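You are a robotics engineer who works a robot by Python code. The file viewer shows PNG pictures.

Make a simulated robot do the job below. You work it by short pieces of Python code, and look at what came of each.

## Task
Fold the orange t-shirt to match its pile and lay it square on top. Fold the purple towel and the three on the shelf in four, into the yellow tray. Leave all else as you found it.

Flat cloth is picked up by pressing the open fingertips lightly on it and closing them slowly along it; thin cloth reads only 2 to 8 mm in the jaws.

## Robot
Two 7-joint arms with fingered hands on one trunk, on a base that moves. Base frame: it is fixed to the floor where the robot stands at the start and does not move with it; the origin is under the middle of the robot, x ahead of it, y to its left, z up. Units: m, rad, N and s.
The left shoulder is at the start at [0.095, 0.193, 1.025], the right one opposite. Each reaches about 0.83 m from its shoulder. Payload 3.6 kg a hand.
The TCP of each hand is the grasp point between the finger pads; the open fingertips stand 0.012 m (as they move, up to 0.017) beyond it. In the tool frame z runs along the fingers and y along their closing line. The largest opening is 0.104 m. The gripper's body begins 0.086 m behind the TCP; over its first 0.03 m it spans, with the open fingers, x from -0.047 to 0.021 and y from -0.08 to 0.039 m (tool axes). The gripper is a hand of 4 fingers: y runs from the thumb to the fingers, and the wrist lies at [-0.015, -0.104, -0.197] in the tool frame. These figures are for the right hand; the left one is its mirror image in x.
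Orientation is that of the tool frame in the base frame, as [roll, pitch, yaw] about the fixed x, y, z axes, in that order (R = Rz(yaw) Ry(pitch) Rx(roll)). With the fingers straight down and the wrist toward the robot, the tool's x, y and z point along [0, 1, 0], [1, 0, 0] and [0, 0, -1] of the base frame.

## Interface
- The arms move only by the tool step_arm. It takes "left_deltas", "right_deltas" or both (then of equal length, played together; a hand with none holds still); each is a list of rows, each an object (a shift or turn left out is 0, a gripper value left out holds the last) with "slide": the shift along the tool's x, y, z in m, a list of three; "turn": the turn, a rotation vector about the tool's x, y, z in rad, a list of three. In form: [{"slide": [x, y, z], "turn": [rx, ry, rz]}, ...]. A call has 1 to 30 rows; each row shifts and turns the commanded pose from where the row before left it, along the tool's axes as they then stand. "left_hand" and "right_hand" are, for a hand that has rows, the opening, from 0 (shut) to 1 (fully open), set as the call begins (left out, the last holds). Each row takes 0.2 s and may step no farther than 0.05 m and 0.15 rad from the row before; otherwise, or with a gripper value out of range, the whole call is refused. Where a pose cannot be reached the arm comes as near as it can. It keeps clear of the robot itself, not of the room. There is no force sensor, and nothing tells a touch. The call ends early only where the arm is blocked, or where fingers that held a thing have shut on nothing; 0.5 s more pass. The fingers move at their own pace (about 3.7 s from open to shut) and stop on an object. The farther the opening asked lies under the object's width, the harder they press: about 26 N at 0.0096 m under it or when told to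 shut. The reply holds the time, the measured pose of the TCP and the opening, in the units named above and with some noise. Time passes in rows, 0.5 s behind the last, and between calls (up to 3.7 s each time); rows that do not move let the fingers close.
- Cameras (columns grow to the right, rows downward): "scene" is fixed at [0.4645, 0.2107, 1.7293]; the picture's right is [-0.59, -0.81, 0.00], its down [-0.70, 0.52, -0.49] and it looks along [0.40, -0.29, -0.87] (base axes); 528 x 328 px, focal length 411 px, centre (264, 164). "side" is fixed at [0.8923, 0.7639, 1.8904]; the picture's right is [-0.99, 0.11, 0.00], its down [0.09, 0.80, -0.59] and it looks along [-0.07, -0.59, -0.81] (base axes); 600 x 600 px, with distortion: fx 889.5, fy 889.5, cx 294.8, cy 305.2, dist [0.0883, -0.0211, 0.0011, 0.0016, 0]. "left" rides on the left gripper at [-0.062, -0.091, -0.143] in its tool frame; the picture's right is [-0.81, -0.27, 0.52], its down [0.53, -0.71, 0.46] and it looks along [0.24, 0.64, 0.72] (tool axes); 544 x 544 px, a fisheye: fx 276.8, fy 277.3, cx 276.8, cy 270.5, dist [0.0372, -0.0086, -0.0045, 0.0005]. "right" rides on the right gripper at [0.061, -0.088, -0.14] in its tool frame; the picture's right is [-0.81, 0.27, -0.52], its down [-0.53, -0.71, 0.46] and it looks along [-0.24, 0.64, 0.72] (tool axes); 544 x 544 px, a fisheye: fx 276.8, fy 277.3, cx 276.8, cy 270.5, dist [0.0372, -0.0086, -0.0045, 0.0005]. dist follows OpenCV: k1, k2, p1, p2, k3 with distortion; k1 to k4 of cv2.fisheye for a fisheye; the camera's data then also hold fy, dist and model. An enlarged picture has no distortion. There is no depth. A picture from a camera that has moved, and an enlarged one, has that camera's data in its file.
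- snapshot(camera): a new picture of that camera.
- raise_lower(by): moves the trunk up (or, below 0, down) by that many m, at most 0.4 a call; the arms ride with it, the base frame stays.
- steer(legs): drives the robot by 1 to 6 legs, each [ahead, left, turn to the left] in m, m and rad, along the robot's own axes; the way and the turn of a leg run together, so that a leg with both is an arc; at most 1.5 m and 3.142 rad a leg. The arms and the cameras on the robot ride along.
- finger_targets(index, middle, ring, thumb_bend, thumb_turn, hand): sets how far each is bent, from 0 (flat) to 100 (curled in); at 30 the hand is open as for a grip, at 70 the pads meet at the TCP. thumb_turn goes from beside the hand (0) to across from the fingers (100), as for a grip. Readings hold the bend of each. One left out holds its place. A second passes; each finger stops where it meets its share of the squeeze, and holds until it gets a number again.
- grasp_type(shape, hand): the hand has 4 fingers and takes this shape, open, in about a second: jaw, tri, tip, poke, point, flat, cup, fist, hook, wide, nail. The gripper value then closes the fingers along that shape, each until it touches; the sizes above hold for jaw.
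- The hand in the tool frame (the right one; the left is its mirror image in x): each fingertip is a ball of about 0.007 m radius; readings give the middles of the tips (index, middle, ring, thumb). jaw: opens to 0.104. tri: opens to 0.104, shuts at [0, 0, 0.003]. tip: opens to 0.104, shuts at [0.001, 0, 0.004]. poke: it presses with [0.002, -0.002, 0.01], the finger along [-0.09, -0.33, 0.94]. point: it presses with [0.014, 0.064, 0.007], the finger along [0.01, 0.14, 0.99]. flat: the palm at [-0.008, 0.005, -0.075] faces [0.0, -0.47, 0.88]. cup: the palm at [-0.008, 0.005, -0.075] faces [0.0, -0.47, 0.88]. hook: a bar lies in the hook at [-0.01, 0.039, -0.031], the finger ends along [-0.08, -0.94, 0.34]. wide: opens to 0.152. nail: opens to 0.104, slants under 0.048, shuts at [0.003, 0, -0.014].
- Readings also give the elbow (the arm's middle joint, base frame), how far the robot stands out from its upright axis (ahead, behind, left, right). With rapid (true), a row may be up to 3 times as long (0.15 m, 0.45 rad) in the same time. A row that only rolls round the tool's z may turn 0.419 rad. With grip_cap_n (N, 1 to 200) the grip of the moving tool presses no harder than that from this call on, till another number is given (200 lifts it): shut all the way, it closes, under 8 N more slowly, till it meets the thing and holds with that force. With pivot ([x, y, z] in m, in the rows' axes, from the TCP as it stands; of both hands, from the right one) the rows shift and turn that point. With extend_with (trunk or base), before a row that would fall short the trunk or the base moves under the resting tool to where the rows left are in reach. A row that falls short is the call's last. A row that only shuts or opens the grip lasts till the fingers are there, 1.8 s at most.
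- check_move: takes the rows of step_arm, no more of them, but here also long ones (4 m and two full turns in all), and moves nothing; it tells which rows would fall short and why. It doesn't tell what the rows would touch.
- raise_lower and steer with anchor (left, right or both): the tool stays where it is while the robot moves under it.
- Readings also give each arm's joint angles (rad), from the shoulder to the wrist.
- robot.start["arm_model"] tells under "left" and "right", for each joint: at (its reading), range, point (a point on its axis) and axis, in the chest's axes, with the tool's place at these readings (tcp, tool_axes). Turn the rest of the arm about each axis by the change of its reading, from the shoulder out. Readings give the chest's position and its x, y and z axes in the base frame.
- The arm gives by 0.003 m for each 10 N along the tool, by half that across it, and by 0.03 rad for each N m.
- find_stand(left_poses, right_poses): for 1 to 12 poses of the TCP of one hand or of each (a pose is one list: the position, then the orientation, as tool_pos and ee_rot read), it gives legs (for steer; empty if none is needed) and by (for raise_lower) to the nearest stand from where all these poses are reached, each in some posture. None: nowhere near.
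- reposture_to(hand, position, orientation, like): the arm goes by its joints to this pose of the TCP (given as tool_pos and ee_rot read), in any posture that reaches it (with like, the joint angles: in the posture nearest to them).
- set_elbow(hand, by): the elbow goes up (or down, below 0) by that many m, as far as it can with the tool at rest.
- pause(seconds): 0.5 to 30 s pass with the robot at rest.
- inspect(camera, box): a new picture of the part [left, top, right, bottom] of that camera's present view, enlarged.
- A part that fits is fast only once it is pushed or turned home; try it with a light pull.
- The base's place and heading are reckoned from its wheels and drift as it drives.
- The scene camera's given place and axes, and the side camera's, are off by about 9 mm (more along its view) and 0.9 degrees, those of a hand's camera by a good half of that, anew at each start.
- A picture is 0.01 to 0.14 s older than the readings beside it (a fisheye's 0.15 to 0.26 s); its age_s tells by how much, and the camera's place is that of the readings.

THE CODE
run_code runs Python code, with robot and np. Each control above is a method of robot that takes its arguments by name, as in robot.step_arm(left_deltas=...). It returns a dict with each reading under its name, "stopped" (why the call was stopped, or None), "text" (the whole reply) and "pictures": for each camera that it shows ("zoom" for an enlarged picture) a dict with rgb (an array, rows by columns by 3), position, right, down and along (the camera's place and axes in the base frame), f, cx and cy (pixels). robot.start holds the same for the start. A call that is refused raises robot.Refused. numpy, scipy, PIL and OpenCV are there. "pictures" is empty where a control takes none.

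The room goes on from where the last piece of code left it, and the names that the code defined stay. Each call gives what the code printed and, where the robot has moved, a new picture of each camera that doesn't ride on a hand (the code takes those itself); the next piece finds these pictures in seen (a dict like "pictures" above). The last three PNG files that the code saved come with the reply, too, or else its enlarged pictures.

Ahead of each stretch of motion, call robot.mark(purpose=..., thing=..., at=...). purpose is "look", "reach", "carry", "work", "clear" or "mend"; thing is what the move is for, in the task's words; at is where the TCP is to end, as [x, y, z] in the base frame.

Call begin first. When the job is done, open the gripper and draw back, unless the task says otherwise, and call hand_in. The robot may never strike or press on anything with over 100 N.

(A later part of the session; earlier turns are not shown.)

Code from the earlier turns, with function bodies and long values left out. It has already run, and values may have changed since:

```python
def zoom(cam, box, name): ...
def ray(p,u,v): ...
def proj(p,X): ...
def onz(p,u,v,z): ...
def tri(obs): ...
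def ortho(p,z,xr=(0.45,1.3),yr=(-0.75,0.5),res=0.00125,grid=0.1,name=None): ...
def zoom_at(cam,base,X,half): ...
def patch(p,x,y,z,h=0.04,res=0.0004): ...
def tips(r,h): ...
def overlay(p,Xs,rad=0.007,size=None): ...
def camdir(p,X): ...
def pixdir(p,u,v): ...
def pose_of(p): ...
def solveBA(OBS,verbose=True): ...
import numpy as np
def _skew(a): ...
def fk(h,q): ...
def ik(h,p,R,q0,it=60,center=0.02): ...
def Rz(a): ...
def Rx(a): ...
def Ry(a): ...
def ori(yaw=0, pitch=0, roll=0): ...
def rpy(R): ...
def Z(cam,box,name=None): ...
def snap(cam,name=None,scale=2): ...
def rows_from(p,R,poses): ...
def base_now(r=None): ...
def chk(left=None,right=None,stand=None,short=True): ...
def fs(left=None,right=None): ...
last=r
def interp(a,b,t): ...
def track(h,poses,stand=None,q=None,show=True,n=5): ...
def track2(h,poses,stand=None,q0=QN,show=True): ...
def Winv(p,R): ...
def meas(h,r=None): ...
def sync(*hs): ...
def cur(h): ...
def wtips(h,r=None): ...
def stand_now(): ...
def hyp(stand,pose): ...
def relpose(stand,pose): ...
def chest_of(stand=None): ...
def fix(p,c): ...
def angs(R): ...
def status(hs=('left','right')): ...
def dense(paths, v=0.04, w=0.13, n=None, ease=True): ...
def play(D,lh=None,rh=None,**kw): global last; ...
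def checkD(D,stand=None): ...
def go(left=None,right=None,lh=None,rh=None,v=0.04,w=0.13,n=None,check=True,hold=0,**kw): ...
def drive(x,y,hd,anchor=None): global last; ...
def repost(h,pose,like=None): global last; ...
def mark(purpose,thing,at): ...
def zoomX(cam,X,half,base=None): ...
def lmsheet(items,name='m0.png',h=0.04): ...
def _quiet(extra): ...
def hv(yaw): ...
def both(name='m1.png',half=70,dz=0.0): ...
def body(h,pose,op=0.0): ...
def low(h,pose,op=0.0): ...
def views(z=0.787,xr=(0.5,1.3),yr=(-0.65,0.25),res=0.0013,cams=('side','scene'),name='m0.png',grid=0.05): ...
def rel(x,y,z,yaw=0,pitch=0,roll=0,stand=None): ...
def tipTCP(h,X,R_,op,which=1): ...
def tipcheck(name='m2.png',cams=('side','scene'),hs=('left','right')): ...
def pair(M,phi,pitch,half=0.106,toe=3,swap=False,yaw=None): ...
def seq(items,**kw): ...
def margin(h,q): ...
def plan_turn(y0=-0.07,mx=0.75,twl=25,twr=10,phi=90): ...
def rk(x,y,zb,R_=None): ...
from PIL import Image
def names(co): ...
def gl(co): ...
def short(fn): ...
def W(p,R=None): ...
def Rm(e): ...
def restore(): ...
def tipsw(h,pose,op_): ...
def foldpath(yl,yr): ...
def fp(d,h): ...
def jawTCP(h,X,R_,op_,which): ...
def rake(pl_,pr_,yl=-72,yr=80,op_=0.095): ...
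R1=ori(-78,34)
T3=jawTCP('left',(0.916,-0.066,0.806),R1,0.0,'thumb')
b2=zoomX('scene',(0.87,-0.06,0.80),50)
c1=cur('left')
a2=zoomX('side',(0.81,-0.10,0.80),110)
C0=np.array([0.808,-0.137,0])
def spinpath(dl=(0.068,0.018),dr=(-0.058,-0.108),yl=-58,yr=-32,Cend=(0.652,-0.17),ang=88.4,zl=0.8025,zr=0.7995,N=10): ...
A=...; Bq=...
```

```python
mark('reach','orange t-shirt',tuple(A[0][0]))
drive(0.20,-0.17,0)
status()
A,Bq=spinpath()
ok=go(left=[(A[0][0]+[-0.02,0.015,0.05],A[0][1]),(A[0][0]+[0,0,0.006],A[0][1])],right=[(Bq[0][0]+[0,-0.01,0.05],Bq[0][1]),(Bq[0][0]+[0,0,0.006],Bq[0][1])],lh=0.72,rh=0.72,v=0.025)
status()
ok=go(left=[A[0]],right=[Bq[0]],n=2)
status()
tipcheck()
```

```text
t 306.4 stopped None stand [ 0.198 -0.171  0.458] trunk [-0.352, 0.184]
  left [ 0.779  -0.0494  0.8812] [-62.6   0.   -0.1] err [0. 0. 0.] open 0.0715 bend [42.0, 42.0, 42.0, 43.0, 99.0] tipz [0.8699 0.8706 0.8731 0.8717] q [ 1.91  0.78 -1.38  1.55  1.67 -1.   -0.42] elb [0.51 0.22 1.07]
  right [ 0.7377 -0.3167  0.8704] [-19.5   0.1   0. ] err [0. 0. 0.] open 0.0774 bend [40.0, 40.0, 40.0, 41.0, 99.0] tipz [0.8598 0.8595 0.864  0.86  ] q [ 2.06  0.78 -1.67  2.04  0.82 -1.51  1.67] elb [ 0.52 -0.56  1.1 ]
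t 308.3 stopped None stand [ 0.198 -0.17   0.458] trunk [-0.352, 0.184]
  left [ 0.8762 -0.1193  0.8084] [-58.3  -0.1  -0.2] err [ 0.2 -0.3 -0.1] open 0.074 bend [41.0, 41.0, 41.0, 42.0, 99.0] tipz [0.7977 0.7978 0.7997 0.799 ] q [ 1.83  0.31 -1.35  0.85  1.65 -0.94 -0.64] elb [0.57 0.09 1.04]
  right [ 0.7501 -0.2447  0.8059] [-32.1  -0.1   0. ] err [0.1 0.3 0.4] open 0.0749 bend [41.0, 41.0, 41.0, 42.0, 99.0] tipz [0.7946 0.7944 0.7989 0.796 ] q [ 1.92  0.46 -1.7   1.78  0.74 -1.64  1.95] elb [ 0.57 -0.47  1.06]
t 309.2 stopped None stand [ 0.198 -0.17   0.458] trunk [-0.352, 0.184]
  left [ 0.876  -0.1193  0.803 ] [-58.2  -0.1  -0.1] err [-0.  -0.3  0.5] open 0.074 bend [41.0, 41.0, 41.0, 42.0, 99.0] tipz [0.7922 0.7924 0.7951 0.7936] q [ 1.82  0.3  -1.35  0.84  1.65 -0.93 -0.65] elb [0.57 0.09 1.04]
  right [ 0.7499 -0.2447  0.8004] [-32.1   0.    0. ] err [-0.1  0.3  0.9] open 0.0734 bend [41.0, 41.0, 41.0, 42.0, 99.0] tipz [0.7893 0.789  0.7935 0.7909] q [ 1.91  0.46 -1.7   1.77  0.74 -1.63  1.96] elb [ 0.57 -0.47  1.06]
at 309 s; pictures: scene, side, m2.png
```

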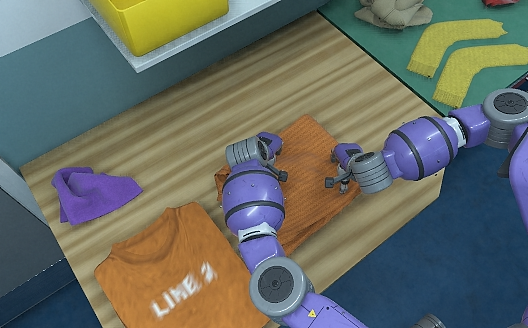

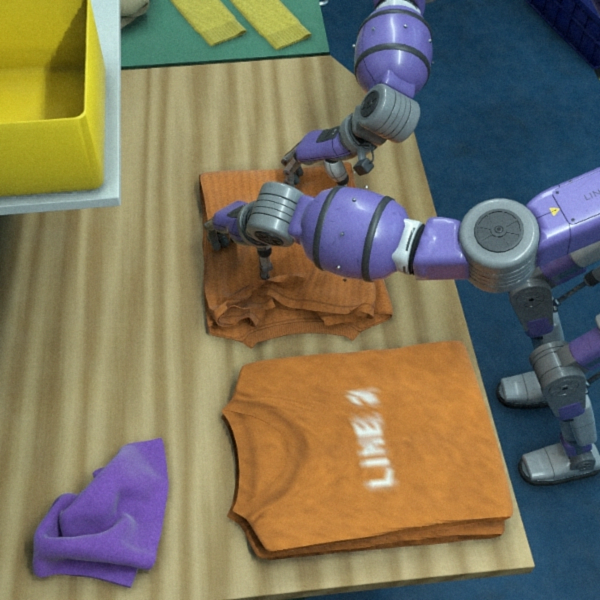

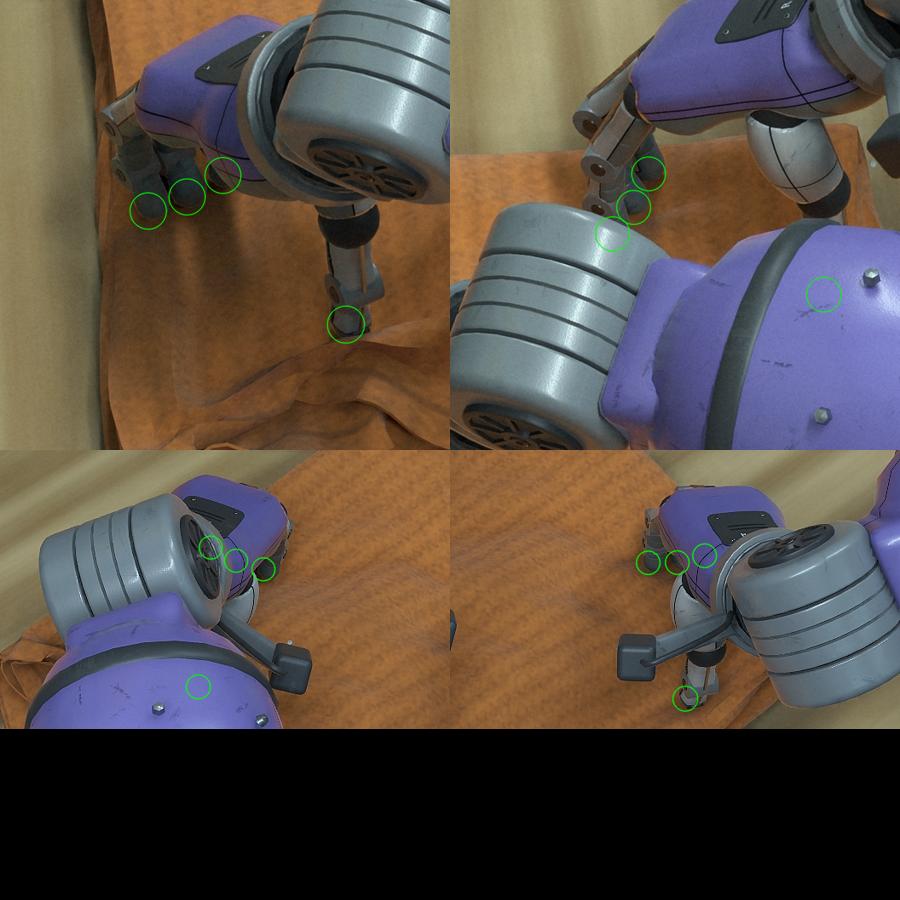

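```python
A,Bq=spinpath(zl=0.7992,zr=0.7975)
ok=go(left=[A[0]],right=[Bq[0]],n=2)
status()
mark('work','orange t-shirt',tuple(A[-1][0]))
ok=go(left=A[1:4],right=Bq[1:4],v=0.015,w=0.07)
status()
o=views(0.795,(0.5,1.1),(-0.45,0.15),0.0007,name='v.png')
```

```text
t 310.3 stopped None stand [ 0.198 -0.17   0.458] trunk [-0.352, 0.184]
  left [ 0.8758 -0.1194  0.8009] [-58.2   0.    0. ] err [-0.2 -0.4  1.7] open 0.0745 bend [41.0, 41.0, 41.0, 41.0, 99.0] tipz [0.7902 0.7893 0.7923 0.7913] q [ 1.82  0.3  -1.34  0.84  1.64 -0.93 -0.65] elb [0.57 0.09 1.03]
  right [ 0.7504 -0.2445  0.7995] [-32.1   0.    0. ] err [0.4 0.5 2. ] open 0.0751 bend [41.0, 41.0, 41.0, 42.0, 99.0] tipz [0.7882 0.7885 0.7926 0.79  ] q [ 1.91  0.46 -1.7   1.77  0.73 -1.63  1.96] elb [ 0.57 -0.47  1.05]
t 312.8 stopped None stand [ 0.198 -0.17   0.458] trunk [-0.352, 0.184]
  left [ 0.8418 -0.1095  0.8004] [-24.7   0.2   0.1] err [ 0.8 -0.   1.2] open 0.0749 bend [41.0, 41.0, 41.0, 42.0, 99.0] tipz [0.7896 0.7891 0.7931 0.7906] q [ 1.88  0.51 -1.59  1.4   1.01 -0.84  0.64] elb [0.55 0.15 1.05]
  right [ 0.804  -0.2834  0.7995] [1.1 0.  0. ] err [-0.5  0.5  2. ] open 0.0506 bend [50.0, 53.0, 55.0, 50.0, 99.0] tipz [0.7888 0.7883 0.7922 0.7895] q [ 1.99  0.66 -1.78  1.69  0.78 -1.04  1.32] elb [ 0.54 -0.53  1.08]
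at 313 s; pictures: scene, side, v.png
```

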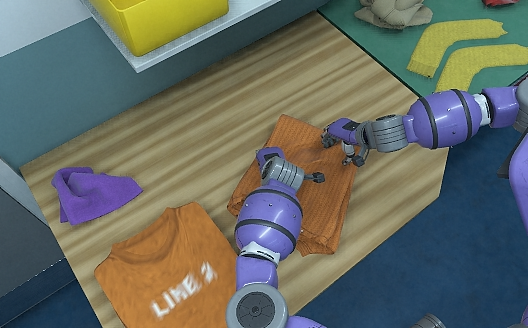

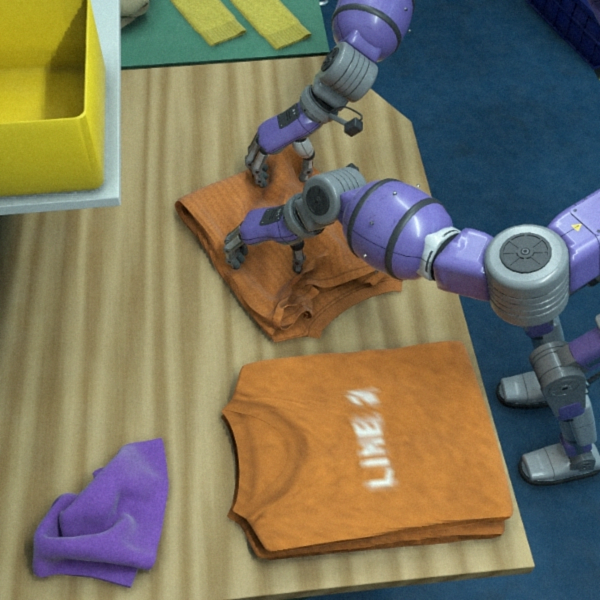

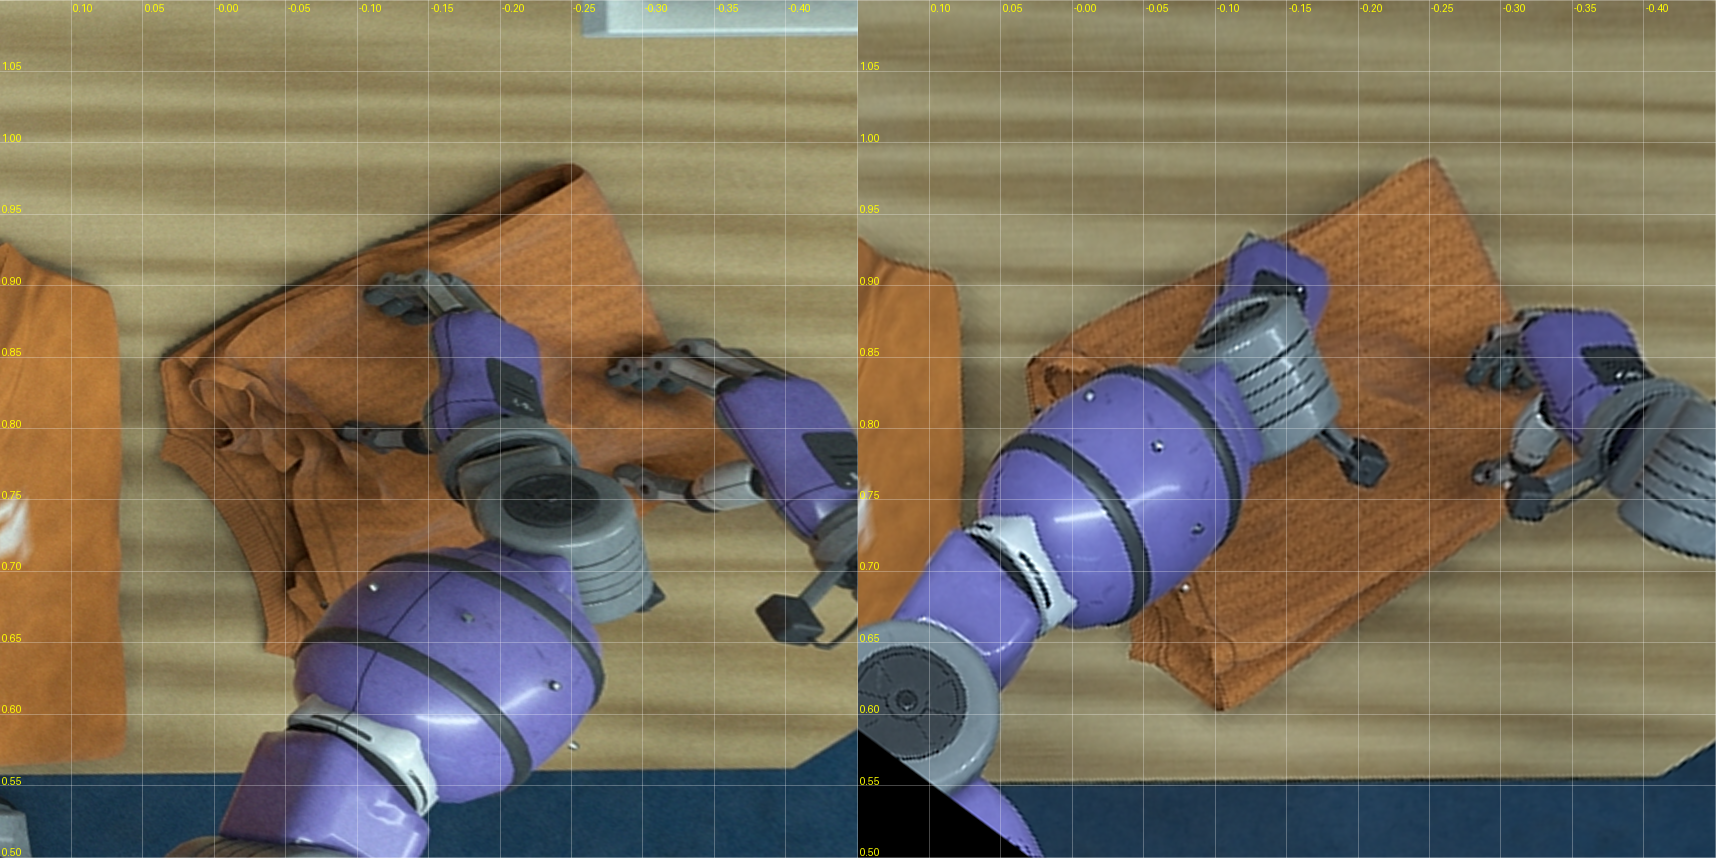

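```python
both('m1.png',half=150)
print(last['text'][:1500])
```

```text
time_s: 312.8
left_tool_pos: [0.8398, -0.1125, 0.8004]
left_ee_rot: [3.138, -0.002, 1.14]
left_opening: 0.0749
left_shape: jaw
left_bend: [41.0, 41.0, 41.0, 42.0, 99.0]
left_fingertips: [[-0.0062, 0.0447, 0.0039], [0.0098, 0.0449, 0.0045], [0.0275, 0.0452, 0.0005], [0.0001, -0.0451, 0.0026]]
left_joint angles: [1.883, 0.51, -1.592, 1.4, 1.012, -0.841, 0.637]
left_elbow: [0.552, 0.149, 1.051]
right_tool_pos: [0.802, -0.2864, 0.7995]
right_ee_rot: [-3.142, 0.0, 1.59]
right_opening: 0.0506
right_shape: jaw
right_bend: [50.0, 53.0, 55.0, 50.0, 99.0]
right_fingertips: [[0.0058, 0.0326, 0.0037], [-0.0115, 0.0303, 0.0042], [-0.0272, 0.0276, 0.0003], [0.0015, -0.034, 0.003]]
right_joint angles: [1.988, 0.66, -1.778, 1.693, 0.777, -1.045, 1.316]
right_elbow: [0.541, -0.532, 1.078]
left joints allow a turn about the tool's z of: [1.222, -1.92]
right joints allow a turn about the tool's z of: [2.094, -0.698]
trunk travel left (down, up): [-0.352, 0.184]
robot x, y, heading: [0.1961, -0.1735, 0.008]
stands out: [0.72, 0.27, 0.39, 0.43]
chest position: [0.2593, -0.1736, 1.1296]
chest axes: [[0.8527, 0.0077, -0.5224], [-0.009, 1.0, -0.0001], [0.5224, 0.0048, 0.8527]]
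at 313 s; pictures: m1.png
```

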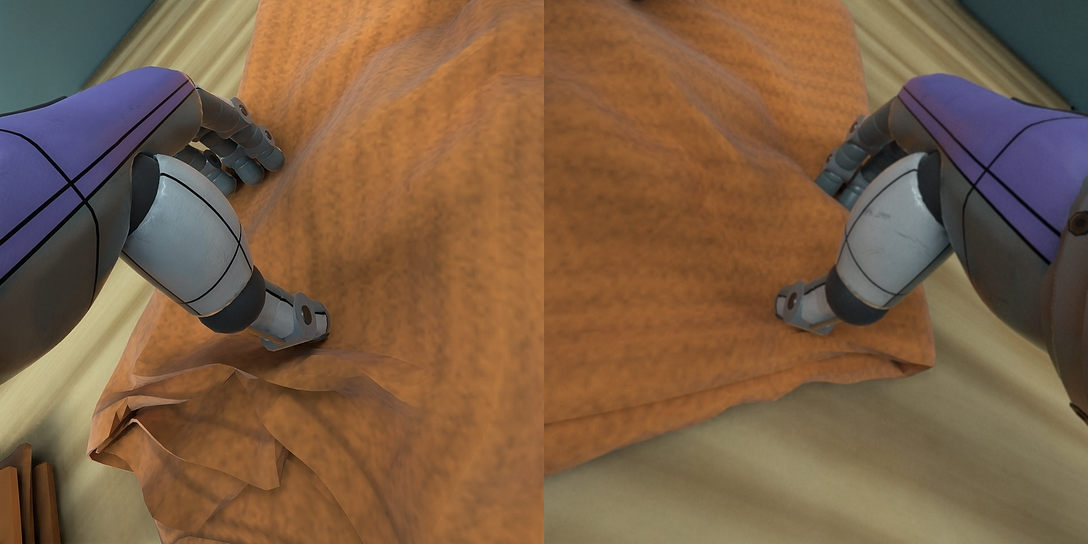

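```python
A,Bq=spinpath(zl=0.7992,zr=0.7986)
ok=go(left=A[4:9],right=Bq[4:9],v=0.015,w=0.07,rh=0.72)
status()
o=views(0.795,(0.42,1.02),(-0.45,0.15),0.0007,name='v.png')
both('m1.png',half=200)
```

```text
t 316.3 stopped None stand [ 0.198 -0.17   0.458] trunk [-0.352, 0.184]
  left [ 0.7074 -0.101   0.8003] [30.5  0.2  0. ] err [1.3 0.5 1.1] open 0.0434 bend [55.0, 54.0, 59.0, 53.0, 100.0] tipz [0.7893 0.7894 0.7933 0.7901] q [ 1.75  0.47 -1.56  1.93  0.61 -1.79  1.92] elb [0.55 0.14 1.01]
  right [ 0.8288 -0.2314  0.7996] [56.4  0.2 -0.2] err [ 0.3 -0.4  1. ] open 0.0493 bend [51.0, 52.0, 56.0, 51.0, 100.0] tipz [0.7889 0.7885 0.7927 0.789 ] q [ 1.96  0.54 -1.72  1.26  1.72 -0.69 -0.35] elb [ 0.56 -0.5   1.07]
at 316 s; pictures: scene, side, v.png, m1.png
```

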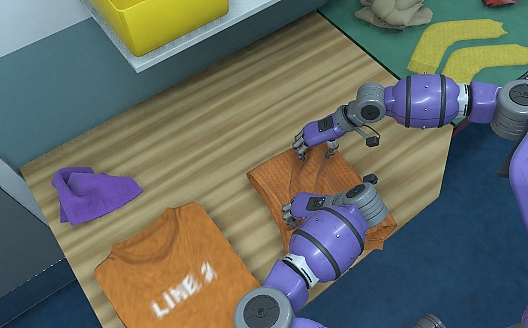

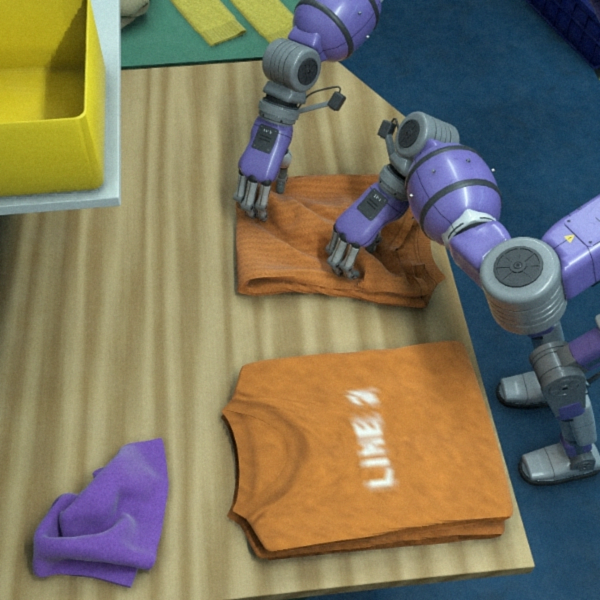

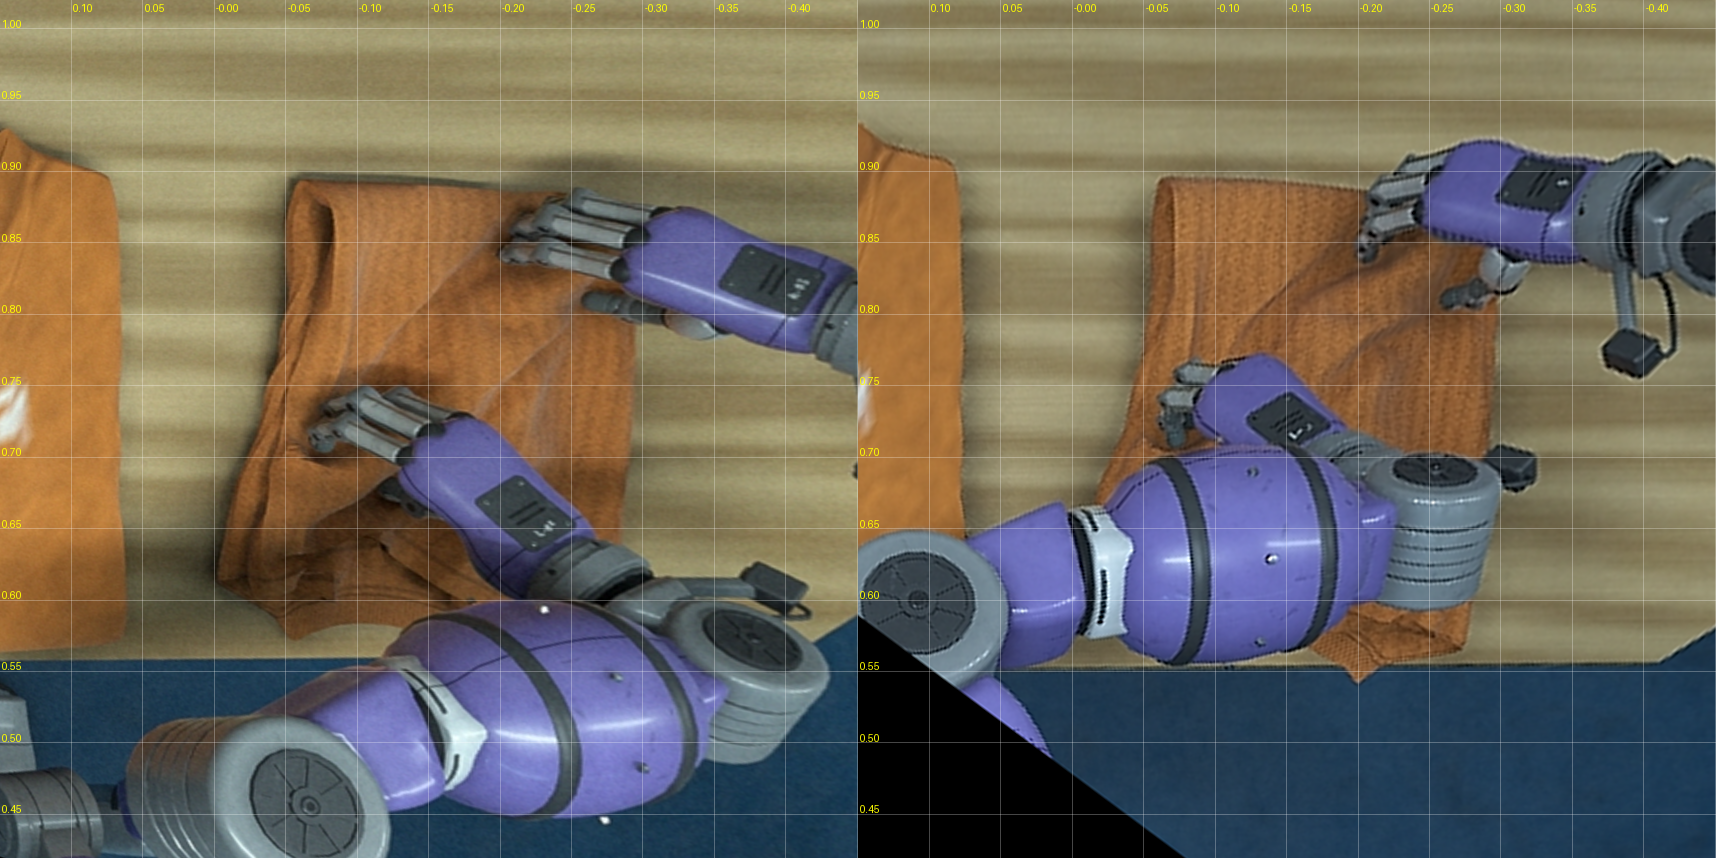

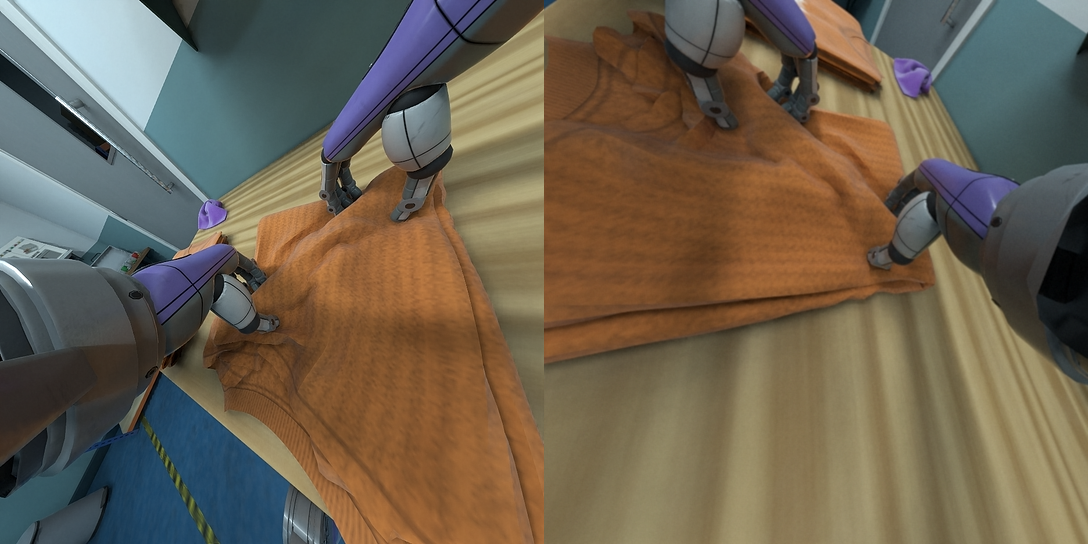

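```python
ok=go(left=[((0.665,-0.103,0.7996),ori(33,0)),((0.624,-0.105,0.7996),ori(36,0))],right=[((0.796,-0.223,0.7991),ori(60,0)),((0.763,-0.2165,0.7991),ori(63,0))],v=0.012,lh=0.72,rh=0.72)
status()
mark('clear','orange t-shirt',(0.62,-0.05,0.87))
ok=go(left=[((0.624,-0.105,0.803),ori(36,0))],right=[((0.763,-0.2165,0.8025),ori(63,0))],n=3)
status()
ok=go(left=[((0.624,-0.104,0.835),ori(32,0)),((0.63,-0.06,0.87),ori(5,12))],right=[((0.763,-0.2165,0.835),ori(58,0)),((0.66,-0.26,0.87),ori(15,12))],v=0.03)
status()
o=views(0.795,(0.42,1.02),(-0.45,0.15),0.0007,name='v.png')
```

```text
t 318.4 stopped None stand [ 0.198 -0.17   0.458] trunk [-0.352, 0.184]
  left [ 0.6239 -0.1051  0.8005] [35.9  0.1 -0.1] err [-0.1 -0.1  0.9] open 0.0425 bend [56.0, 54.0, 60.0, 53.0, 100.0] tipz [0.7899 0.7899 0.794  0.7908] q [ 1.78  0.45 -1.68  2.17  0.69 -1.99  2.27] elb [0.55 0.13 1.02]
  right [ 0.7637 -0.2161  0.8   ] [63.   0.3 -0.1] err [0.7 0.4 0.9] open 0.0482 bend [51.0, 53.0, 56.0, 50.0, 100.0] tipz [0.7894 0.7889 0.7936 0.79  ] q [ 1.98  0.64 -1.76  1.56  1.6  -0.66 -0.23] elb [ 0.55 -0.52  1.08]
t 319.6 stopped None stand [ 0.198 -0.17   0.458] trunk [-0.352, 0.184]
  left [ 0.6234 -0.1053  0.8026] [35.9  0.2 -0.1] err [-0.6 -0.3 -0.4] open 0.0418 bend [56.0, 55.0, 60.0, 53.0, 100.0] tipz [0.7917 0.7921 0.7961 0.793 ] q [ 1.86  0.44 -1.75  2.18  0.75 -1.95  2.33] elb [0.56 0.13 1.04]
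  right [ 0.7633 -0.2165  0.802 ] [63.   0.2 -0. ] err [ 0.3  0.  -0.5] open 0.0475 bend [51.0, 53.0, 56.0, 50.0, 100.0] tipz [0.7914 0.7908 0.7955 0.792 ] q [ 1.99  0.65 -1.76  1.57  1.6  -0.66 -0.23] elb [ 0.55 -0.53  1.08]
NOT MOVED: left hand would fall short: row 9 (row 9: joint 4 at its end (1 is at the shoulder); short by 0.006 m and 0.035 rad; the last pose is in reach with the trunk moved by 0.05 m)
t 319.6 stopped None stand [ 0.198 -0.17   0.458] trunk [-0.352, 0.184]
  left [ 0.6234 -0.1053  0.8026] [35.9  0.2 -0.1] err [-0.6 -0.3 -0.4] open 0.0418 bend [56.0, 55.0, 60.0, 53.0, 100.0] tipz [0.7917 0.7921 0.7961 0.793 ] q [ 1.86  0.44 -1.75  2.18  0.75 -1.95  2.33] elb [0.56 0.13 1.04]
  right [ 0.7633 -0.2165  0.802 ] [63.   0.2 -0. ] err [ 0.3  0.  -0.5] open 0.0475 bend [51.0, 53.0, 56.0, 50.0, 100.0] tipz [0.7914 0.7908 0.7955 0.792 ] q [ 1.99  0.65 -1.76  1.57  1.6  -0.66 -0.23] elb [ 0.55 -0.53  1.08]
at 320 s; pictures: scene, side, v.png
```

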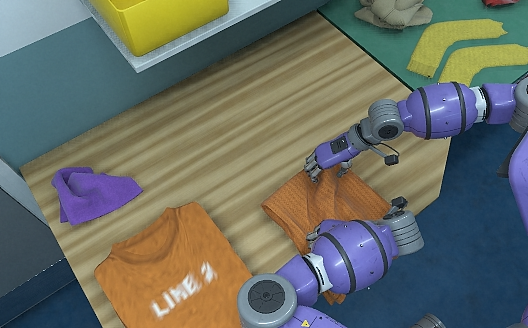

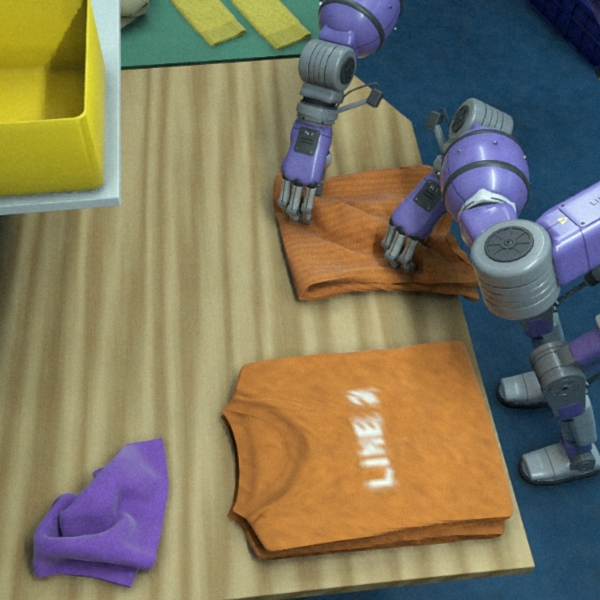

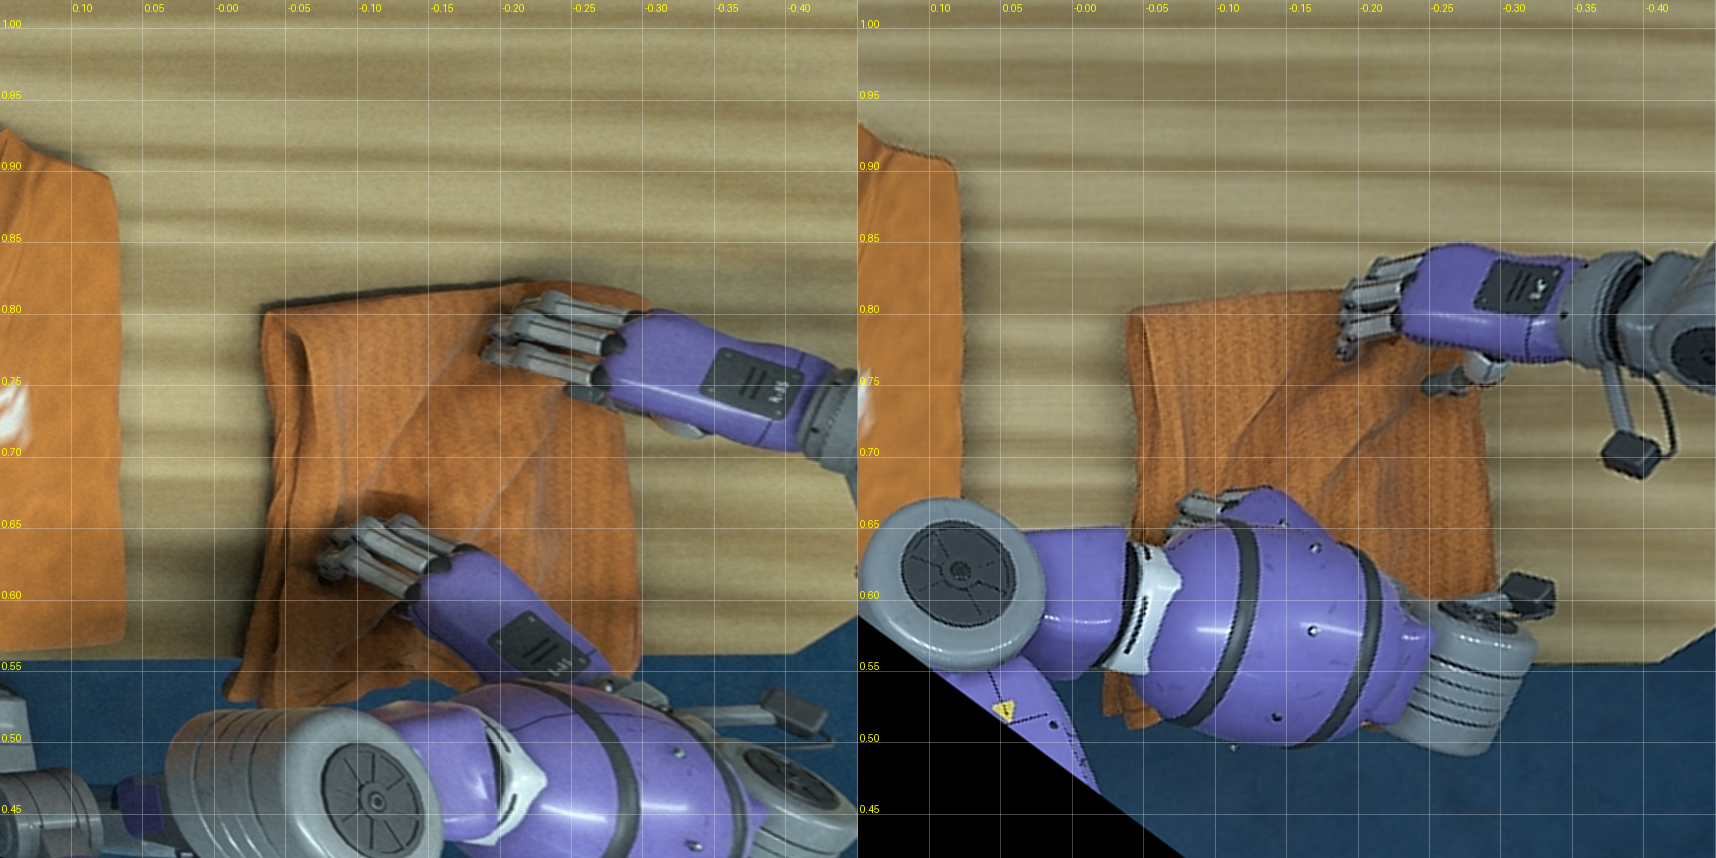

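```python
ok=go(left=[((0.624,-0.105,0.8015),ori(36,0))],right=[((0.763,-0.2165,0.801),ori(63,0))],n=6,lh=0.74,rh=0.74)
status()
ok=go(left=[((0.626,-0.103,0.83),ori(32,0)),((0.64,-0.07,0.86),ori(8,4))],right=[((0.763,-0.2165,0.83),ori(58,0)),((0.68,-0.26,0.86),ori(18,6))],v=0.03,lh=0.7,rh=0.7)
mark('reach','orange t-shirt shoulders',(0.545,-0.07,0.79))
drive(0.09,-0.165,0)
status()
o=views(0.79,(0.42,1.02),(-0.45,0.15),0.0007,name='v.png')
```

```text
t 321.9 stopped None stand [ 0.198 -0.17   0.458] trunk [-0.352, 0.184]
  left [ 0.6239 -0.1051  0.802 ] [35.9  0.1 -0.1] err [-0.1 -0.1  0.5] open 0.0646 bend [46.0, 45.0, 49.0, 45.0, 99.0] tipz [0.7906 0.7918 0.7949 0.7914] q [ 2.    0.4  -1.9   2.18  0.85 -1.83  2.44] elb [0.57 0.12 1.08]
  right [ 0.7632 -0.2164  0.8014] [63.   0.1  0. ] err [0.2 0.1 0.4] open 0.0769 bend [41.0, 40.0, 40.0, 41.0, 99.0] tipz [0.7909 0.7906 0.7941 0.7908] q [ 1.99  0.65 -1.76  1.57  1.6  -0.66 -0.23] elb [ 0.55 -0.53  1.08]
NOTE ['stopped in row 4 (right hand): the held thing left the tool; the commanded pose is now the measured one']
STOPPED stopped in row 4 (right hand): the held thing left the tool; the commanded pose is now the measured one ['left', 'right'] [array([-10.4, -26.7, -14.7]), array([ 73.8,  38.6, -14.5])]
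t 324.7 stopped None stand [ 0.091 -0.166 -0.115] trunk [-0.353, 0.183]
  left [ 0.5215 -0.0948  0.8456] [24.3  1.3 -0.1] err [0. 0. 0.] open 0.0731 bend [42.0, 42.0, 42.0, 42.0, 99.0] tipz [0.8354 0.8364 0.8397 0.8351] q [ 2.13  0.5  -1.88  2.3   0.85 -1.76  2.26] elb [0.46 0.15 1.11]
  right [ 0.6449 -0.2204  0.8458] [45.2  1.9 -0.5] err [0. 0. 0.] open 0.0706 bend [42.0, 42.0, 42.0, 43.0, 99.0] tipz [0.8361 0.8356 0.8405 0.834 ] q [ 2.11  0.72 -1.82  1.81  1.19 -0.7   0.48] elb [ 0.42 -0.54  1.11]
at 325 s; pictures: scene, side, v.png
```

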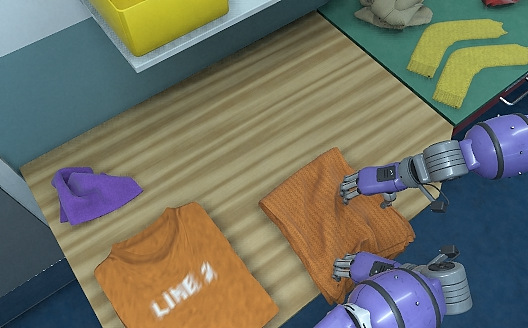

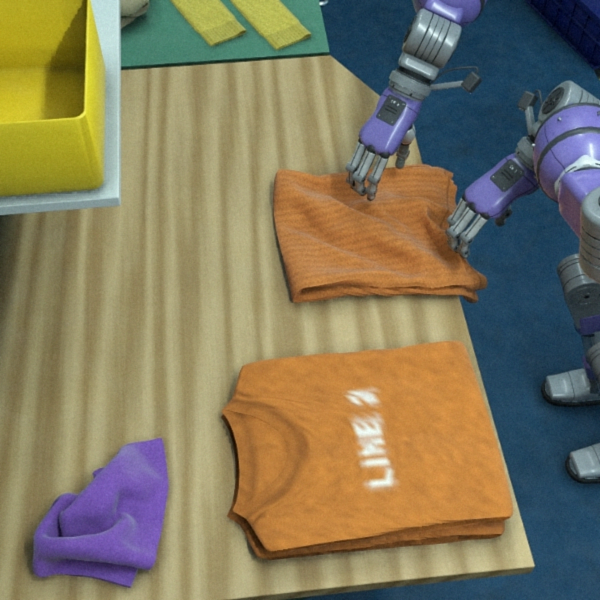

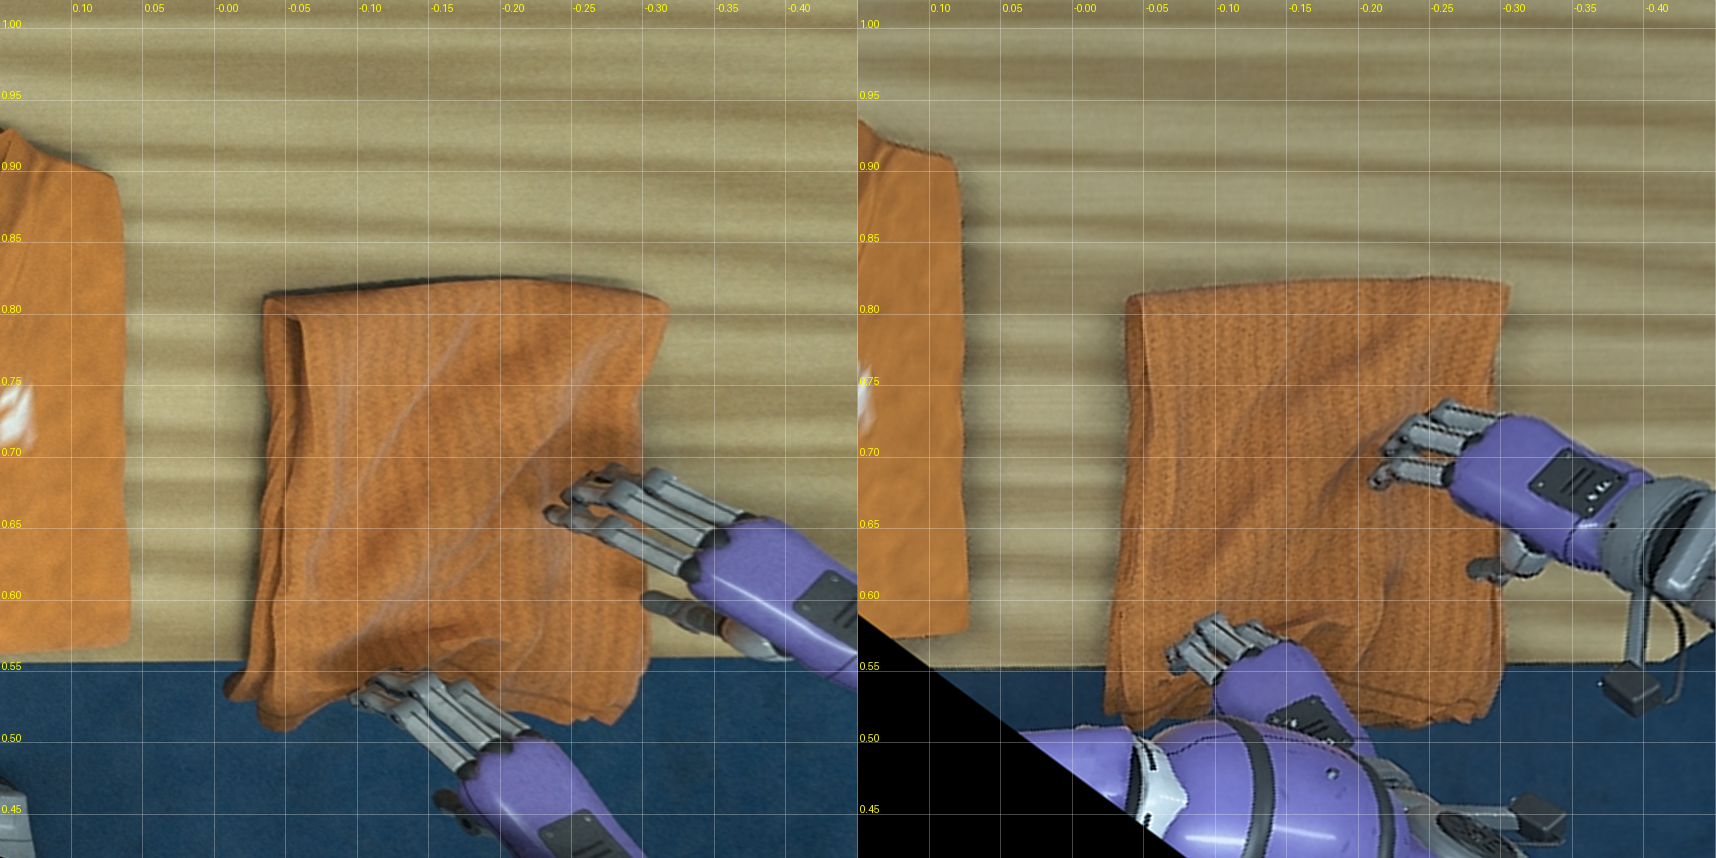

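```python
yL,yR=-0.062,-0.255
RL=ori(-8,48); RR=ori(8,48)
def thumbpose(h,x,z,R_,op_,y=None):
    y=(yL if h=='left' else yR) if y is None else y
    return (jawTCP(h,(x,y,z),R_,op_,'thumb'),R_)
Lp=[((0.515,-0.07,0.85),ori(8,18)),thumbpose('left',0.465,0.775,ori(-4,38),0.1),thumbpose('left',0.47,0.735,RL,0.1)]
Rp=[((0.56,-0.245,0.855),ori(24,18)),thumbpose('right',0.465,0.775,ori(12,38),0.1),thumbpose('right',0.47,0.735,RR,0.1)]
print(chk(left=Lp+[thumbpose('left',0.535,0.725,RL,0.1)],right=Rp+[thumbpose('right',0.535,0.725,RR,0.1)]))
for q_ in Lp: print(np.round(q_[0],3),np.round(tipsw('left',q_,0.1),3).tolist())
a2=zoomX('side',(0.54,-0.16,0.77),110); Image.fromarray(a2['rgb']).resize((900,900),Image.LANCZOS).save('za.png')
both('m1.png',half=230)
```

```text
left hand would fall short: row 2 (row 2: joint 4 at its end (1 is at the shoulder); short by 0.037 m and 0.419 rad; another posture of the arm reaches the last pose)
[ 0.515 -0.07   0.85 ] [[0.571, -0.068, 0.864], [0.568, -0.051, 0.864], [0.566, -0.035, 0.868], [0.461, -0.078, 0.829]]
[ 0.509 -0.065  0.813] [[0.556, -0.074, 0.845], [0.557, -0.057, 0.845], [0.556, -0.04, 0.849], [0.465, -0.062, 0.775]]
[ 0.506 -0.067  0.78 ] [[0.546, -0.079, 0.82], [0.548, -0.062, 0.82], [0.549, -0.045, 0.823], [0.47, -0.062, 0.735]]
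at 325 s; pictures: scene, side, za.png, m1.png
```

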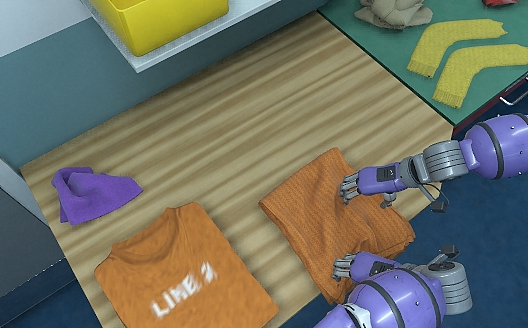

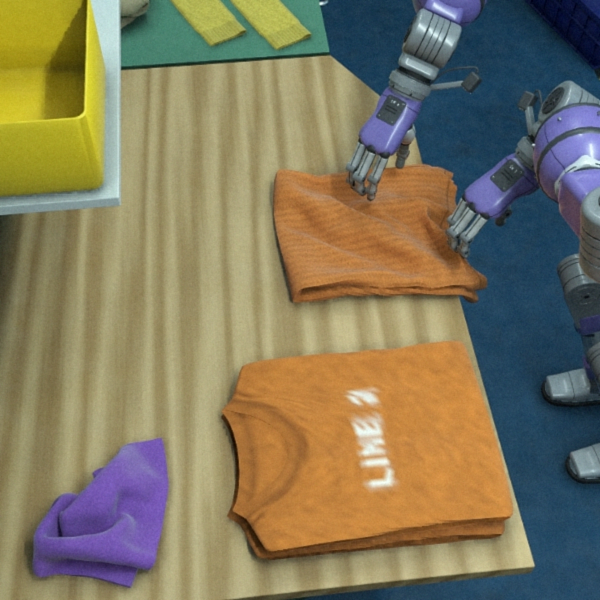

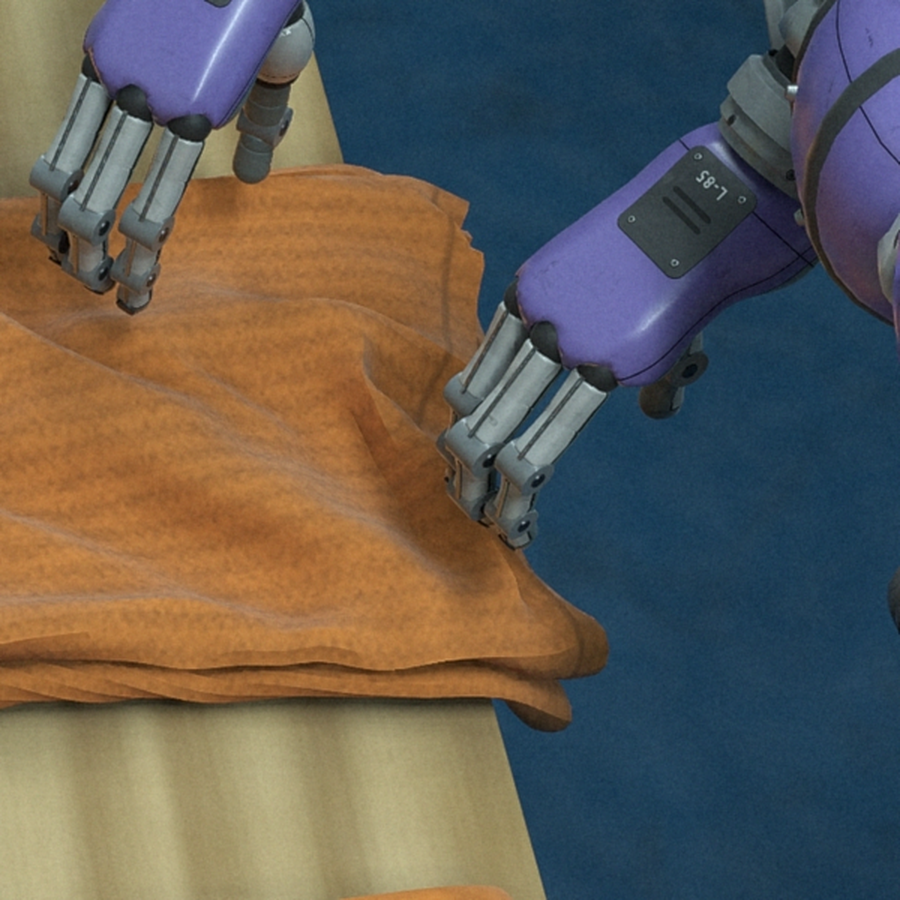

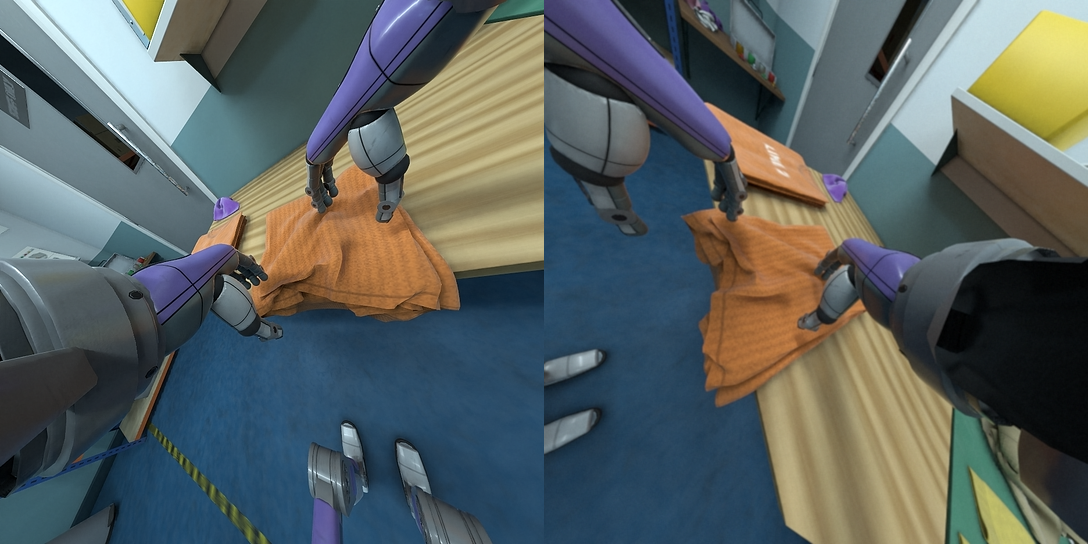

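```python
def fingpose(h,X,R_,op_): return (jawTCP(h,X,R_,op_,'fingers'),R_)
Lp=[fingpose('left',(0.565,-0.072,0.838),ori(21,18),0.09),fingpose('left',(0.56,-0.07,0.835),ori(11,35),0.1),fingpose('left',(0.555,-0.066,0.832),ori(-5,48),0.1)]
Rp=[fingpose('right',(0.64,-0.225,0.85),ori(28,16),0.09),fingpose('right',(0.595,-0.245,0.845),ori(13,34),0.1),fingpose('right',(0.555,-0.251,0.832),ori(5,48),0.1)]
for q_ in Lp+Rp: print(np.round(q_[0],3))
print(np.round([tipsw('left',q_,0.1)[3] for q_ in Lp],3),np.round([tipsw('right',q_,0.1)[3] for q_ in Rp],3))
ok=go(left=Lp,right=Rp,lh=0.96,rh=0.96,v=0.025,w=0.11)
status()
both('m1.png',half=170)
a2=zoomX('side',(0.54,-0.16,0.77),110); Image.fromarray(a2['rgb']).resize((900,900),Image.LANCZOS).save('za.png')
```

```text
[ 0.519 -0.092  0.826]
[ 0.512 -0.082  0.806]
[ 0.514 -0.065  0.792]
[ 0.594 -0.247  0.84 ]
[ 0.546 -0.254  0.816]
[ 0.514 -0.252  0.792]
[[ 0.468 -0.112  0.805]
 [ 0.467 -0.091  0.77 ]
 [ 0.477 -0.062  0.747]] [[ 0.545 -0.273  0.821]
 [ 0.501 -0.264  0.782]
 [ 0.477 -0.255  0.747]]
NOT MOVED: left hand would fall short: row 8, 9, 10, 11, 12 (row 8: joint 3, 6 at its end (1 is at the shoulder); short by 0.005 m and 0.052 rad; another posture of the arm reaches the last pose)
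t 324.7 stopped None stand [ 0.091 -0.166 -0.115] trunk [-0.353, 0.183]
  left [ 0.5215 -0.0948  0.8456] [24.3  1.3 -0.1] err [0. 0. 0.] open 0.0731 bend [42.0, 42.0, 42.0, 42.0, 99.0] tipz [0.8354 0.8364 0.8397 0.8351] q [ 2.13  0.5  -1.88  2.3   0.85 -1.76  2.26] elb [0.46 0.15 1.11]
  right [ 0.6449 -0.2204  0.8458] [45.2  1.9 -0.5] err [0. 0. 0.] open 0.0706 bend [42.0, 42.0, 42.0, 43.0, 99.0] tipz [0.8361 0.8356 0.8405 0.834 ] q [ 2.11  0.72 -1.82  1.81  1.19 -0.7   0.48] elb [ 0.42 -0.54  1.11]
at 325 s; pictures: scene, side, m1.png, za.png
```

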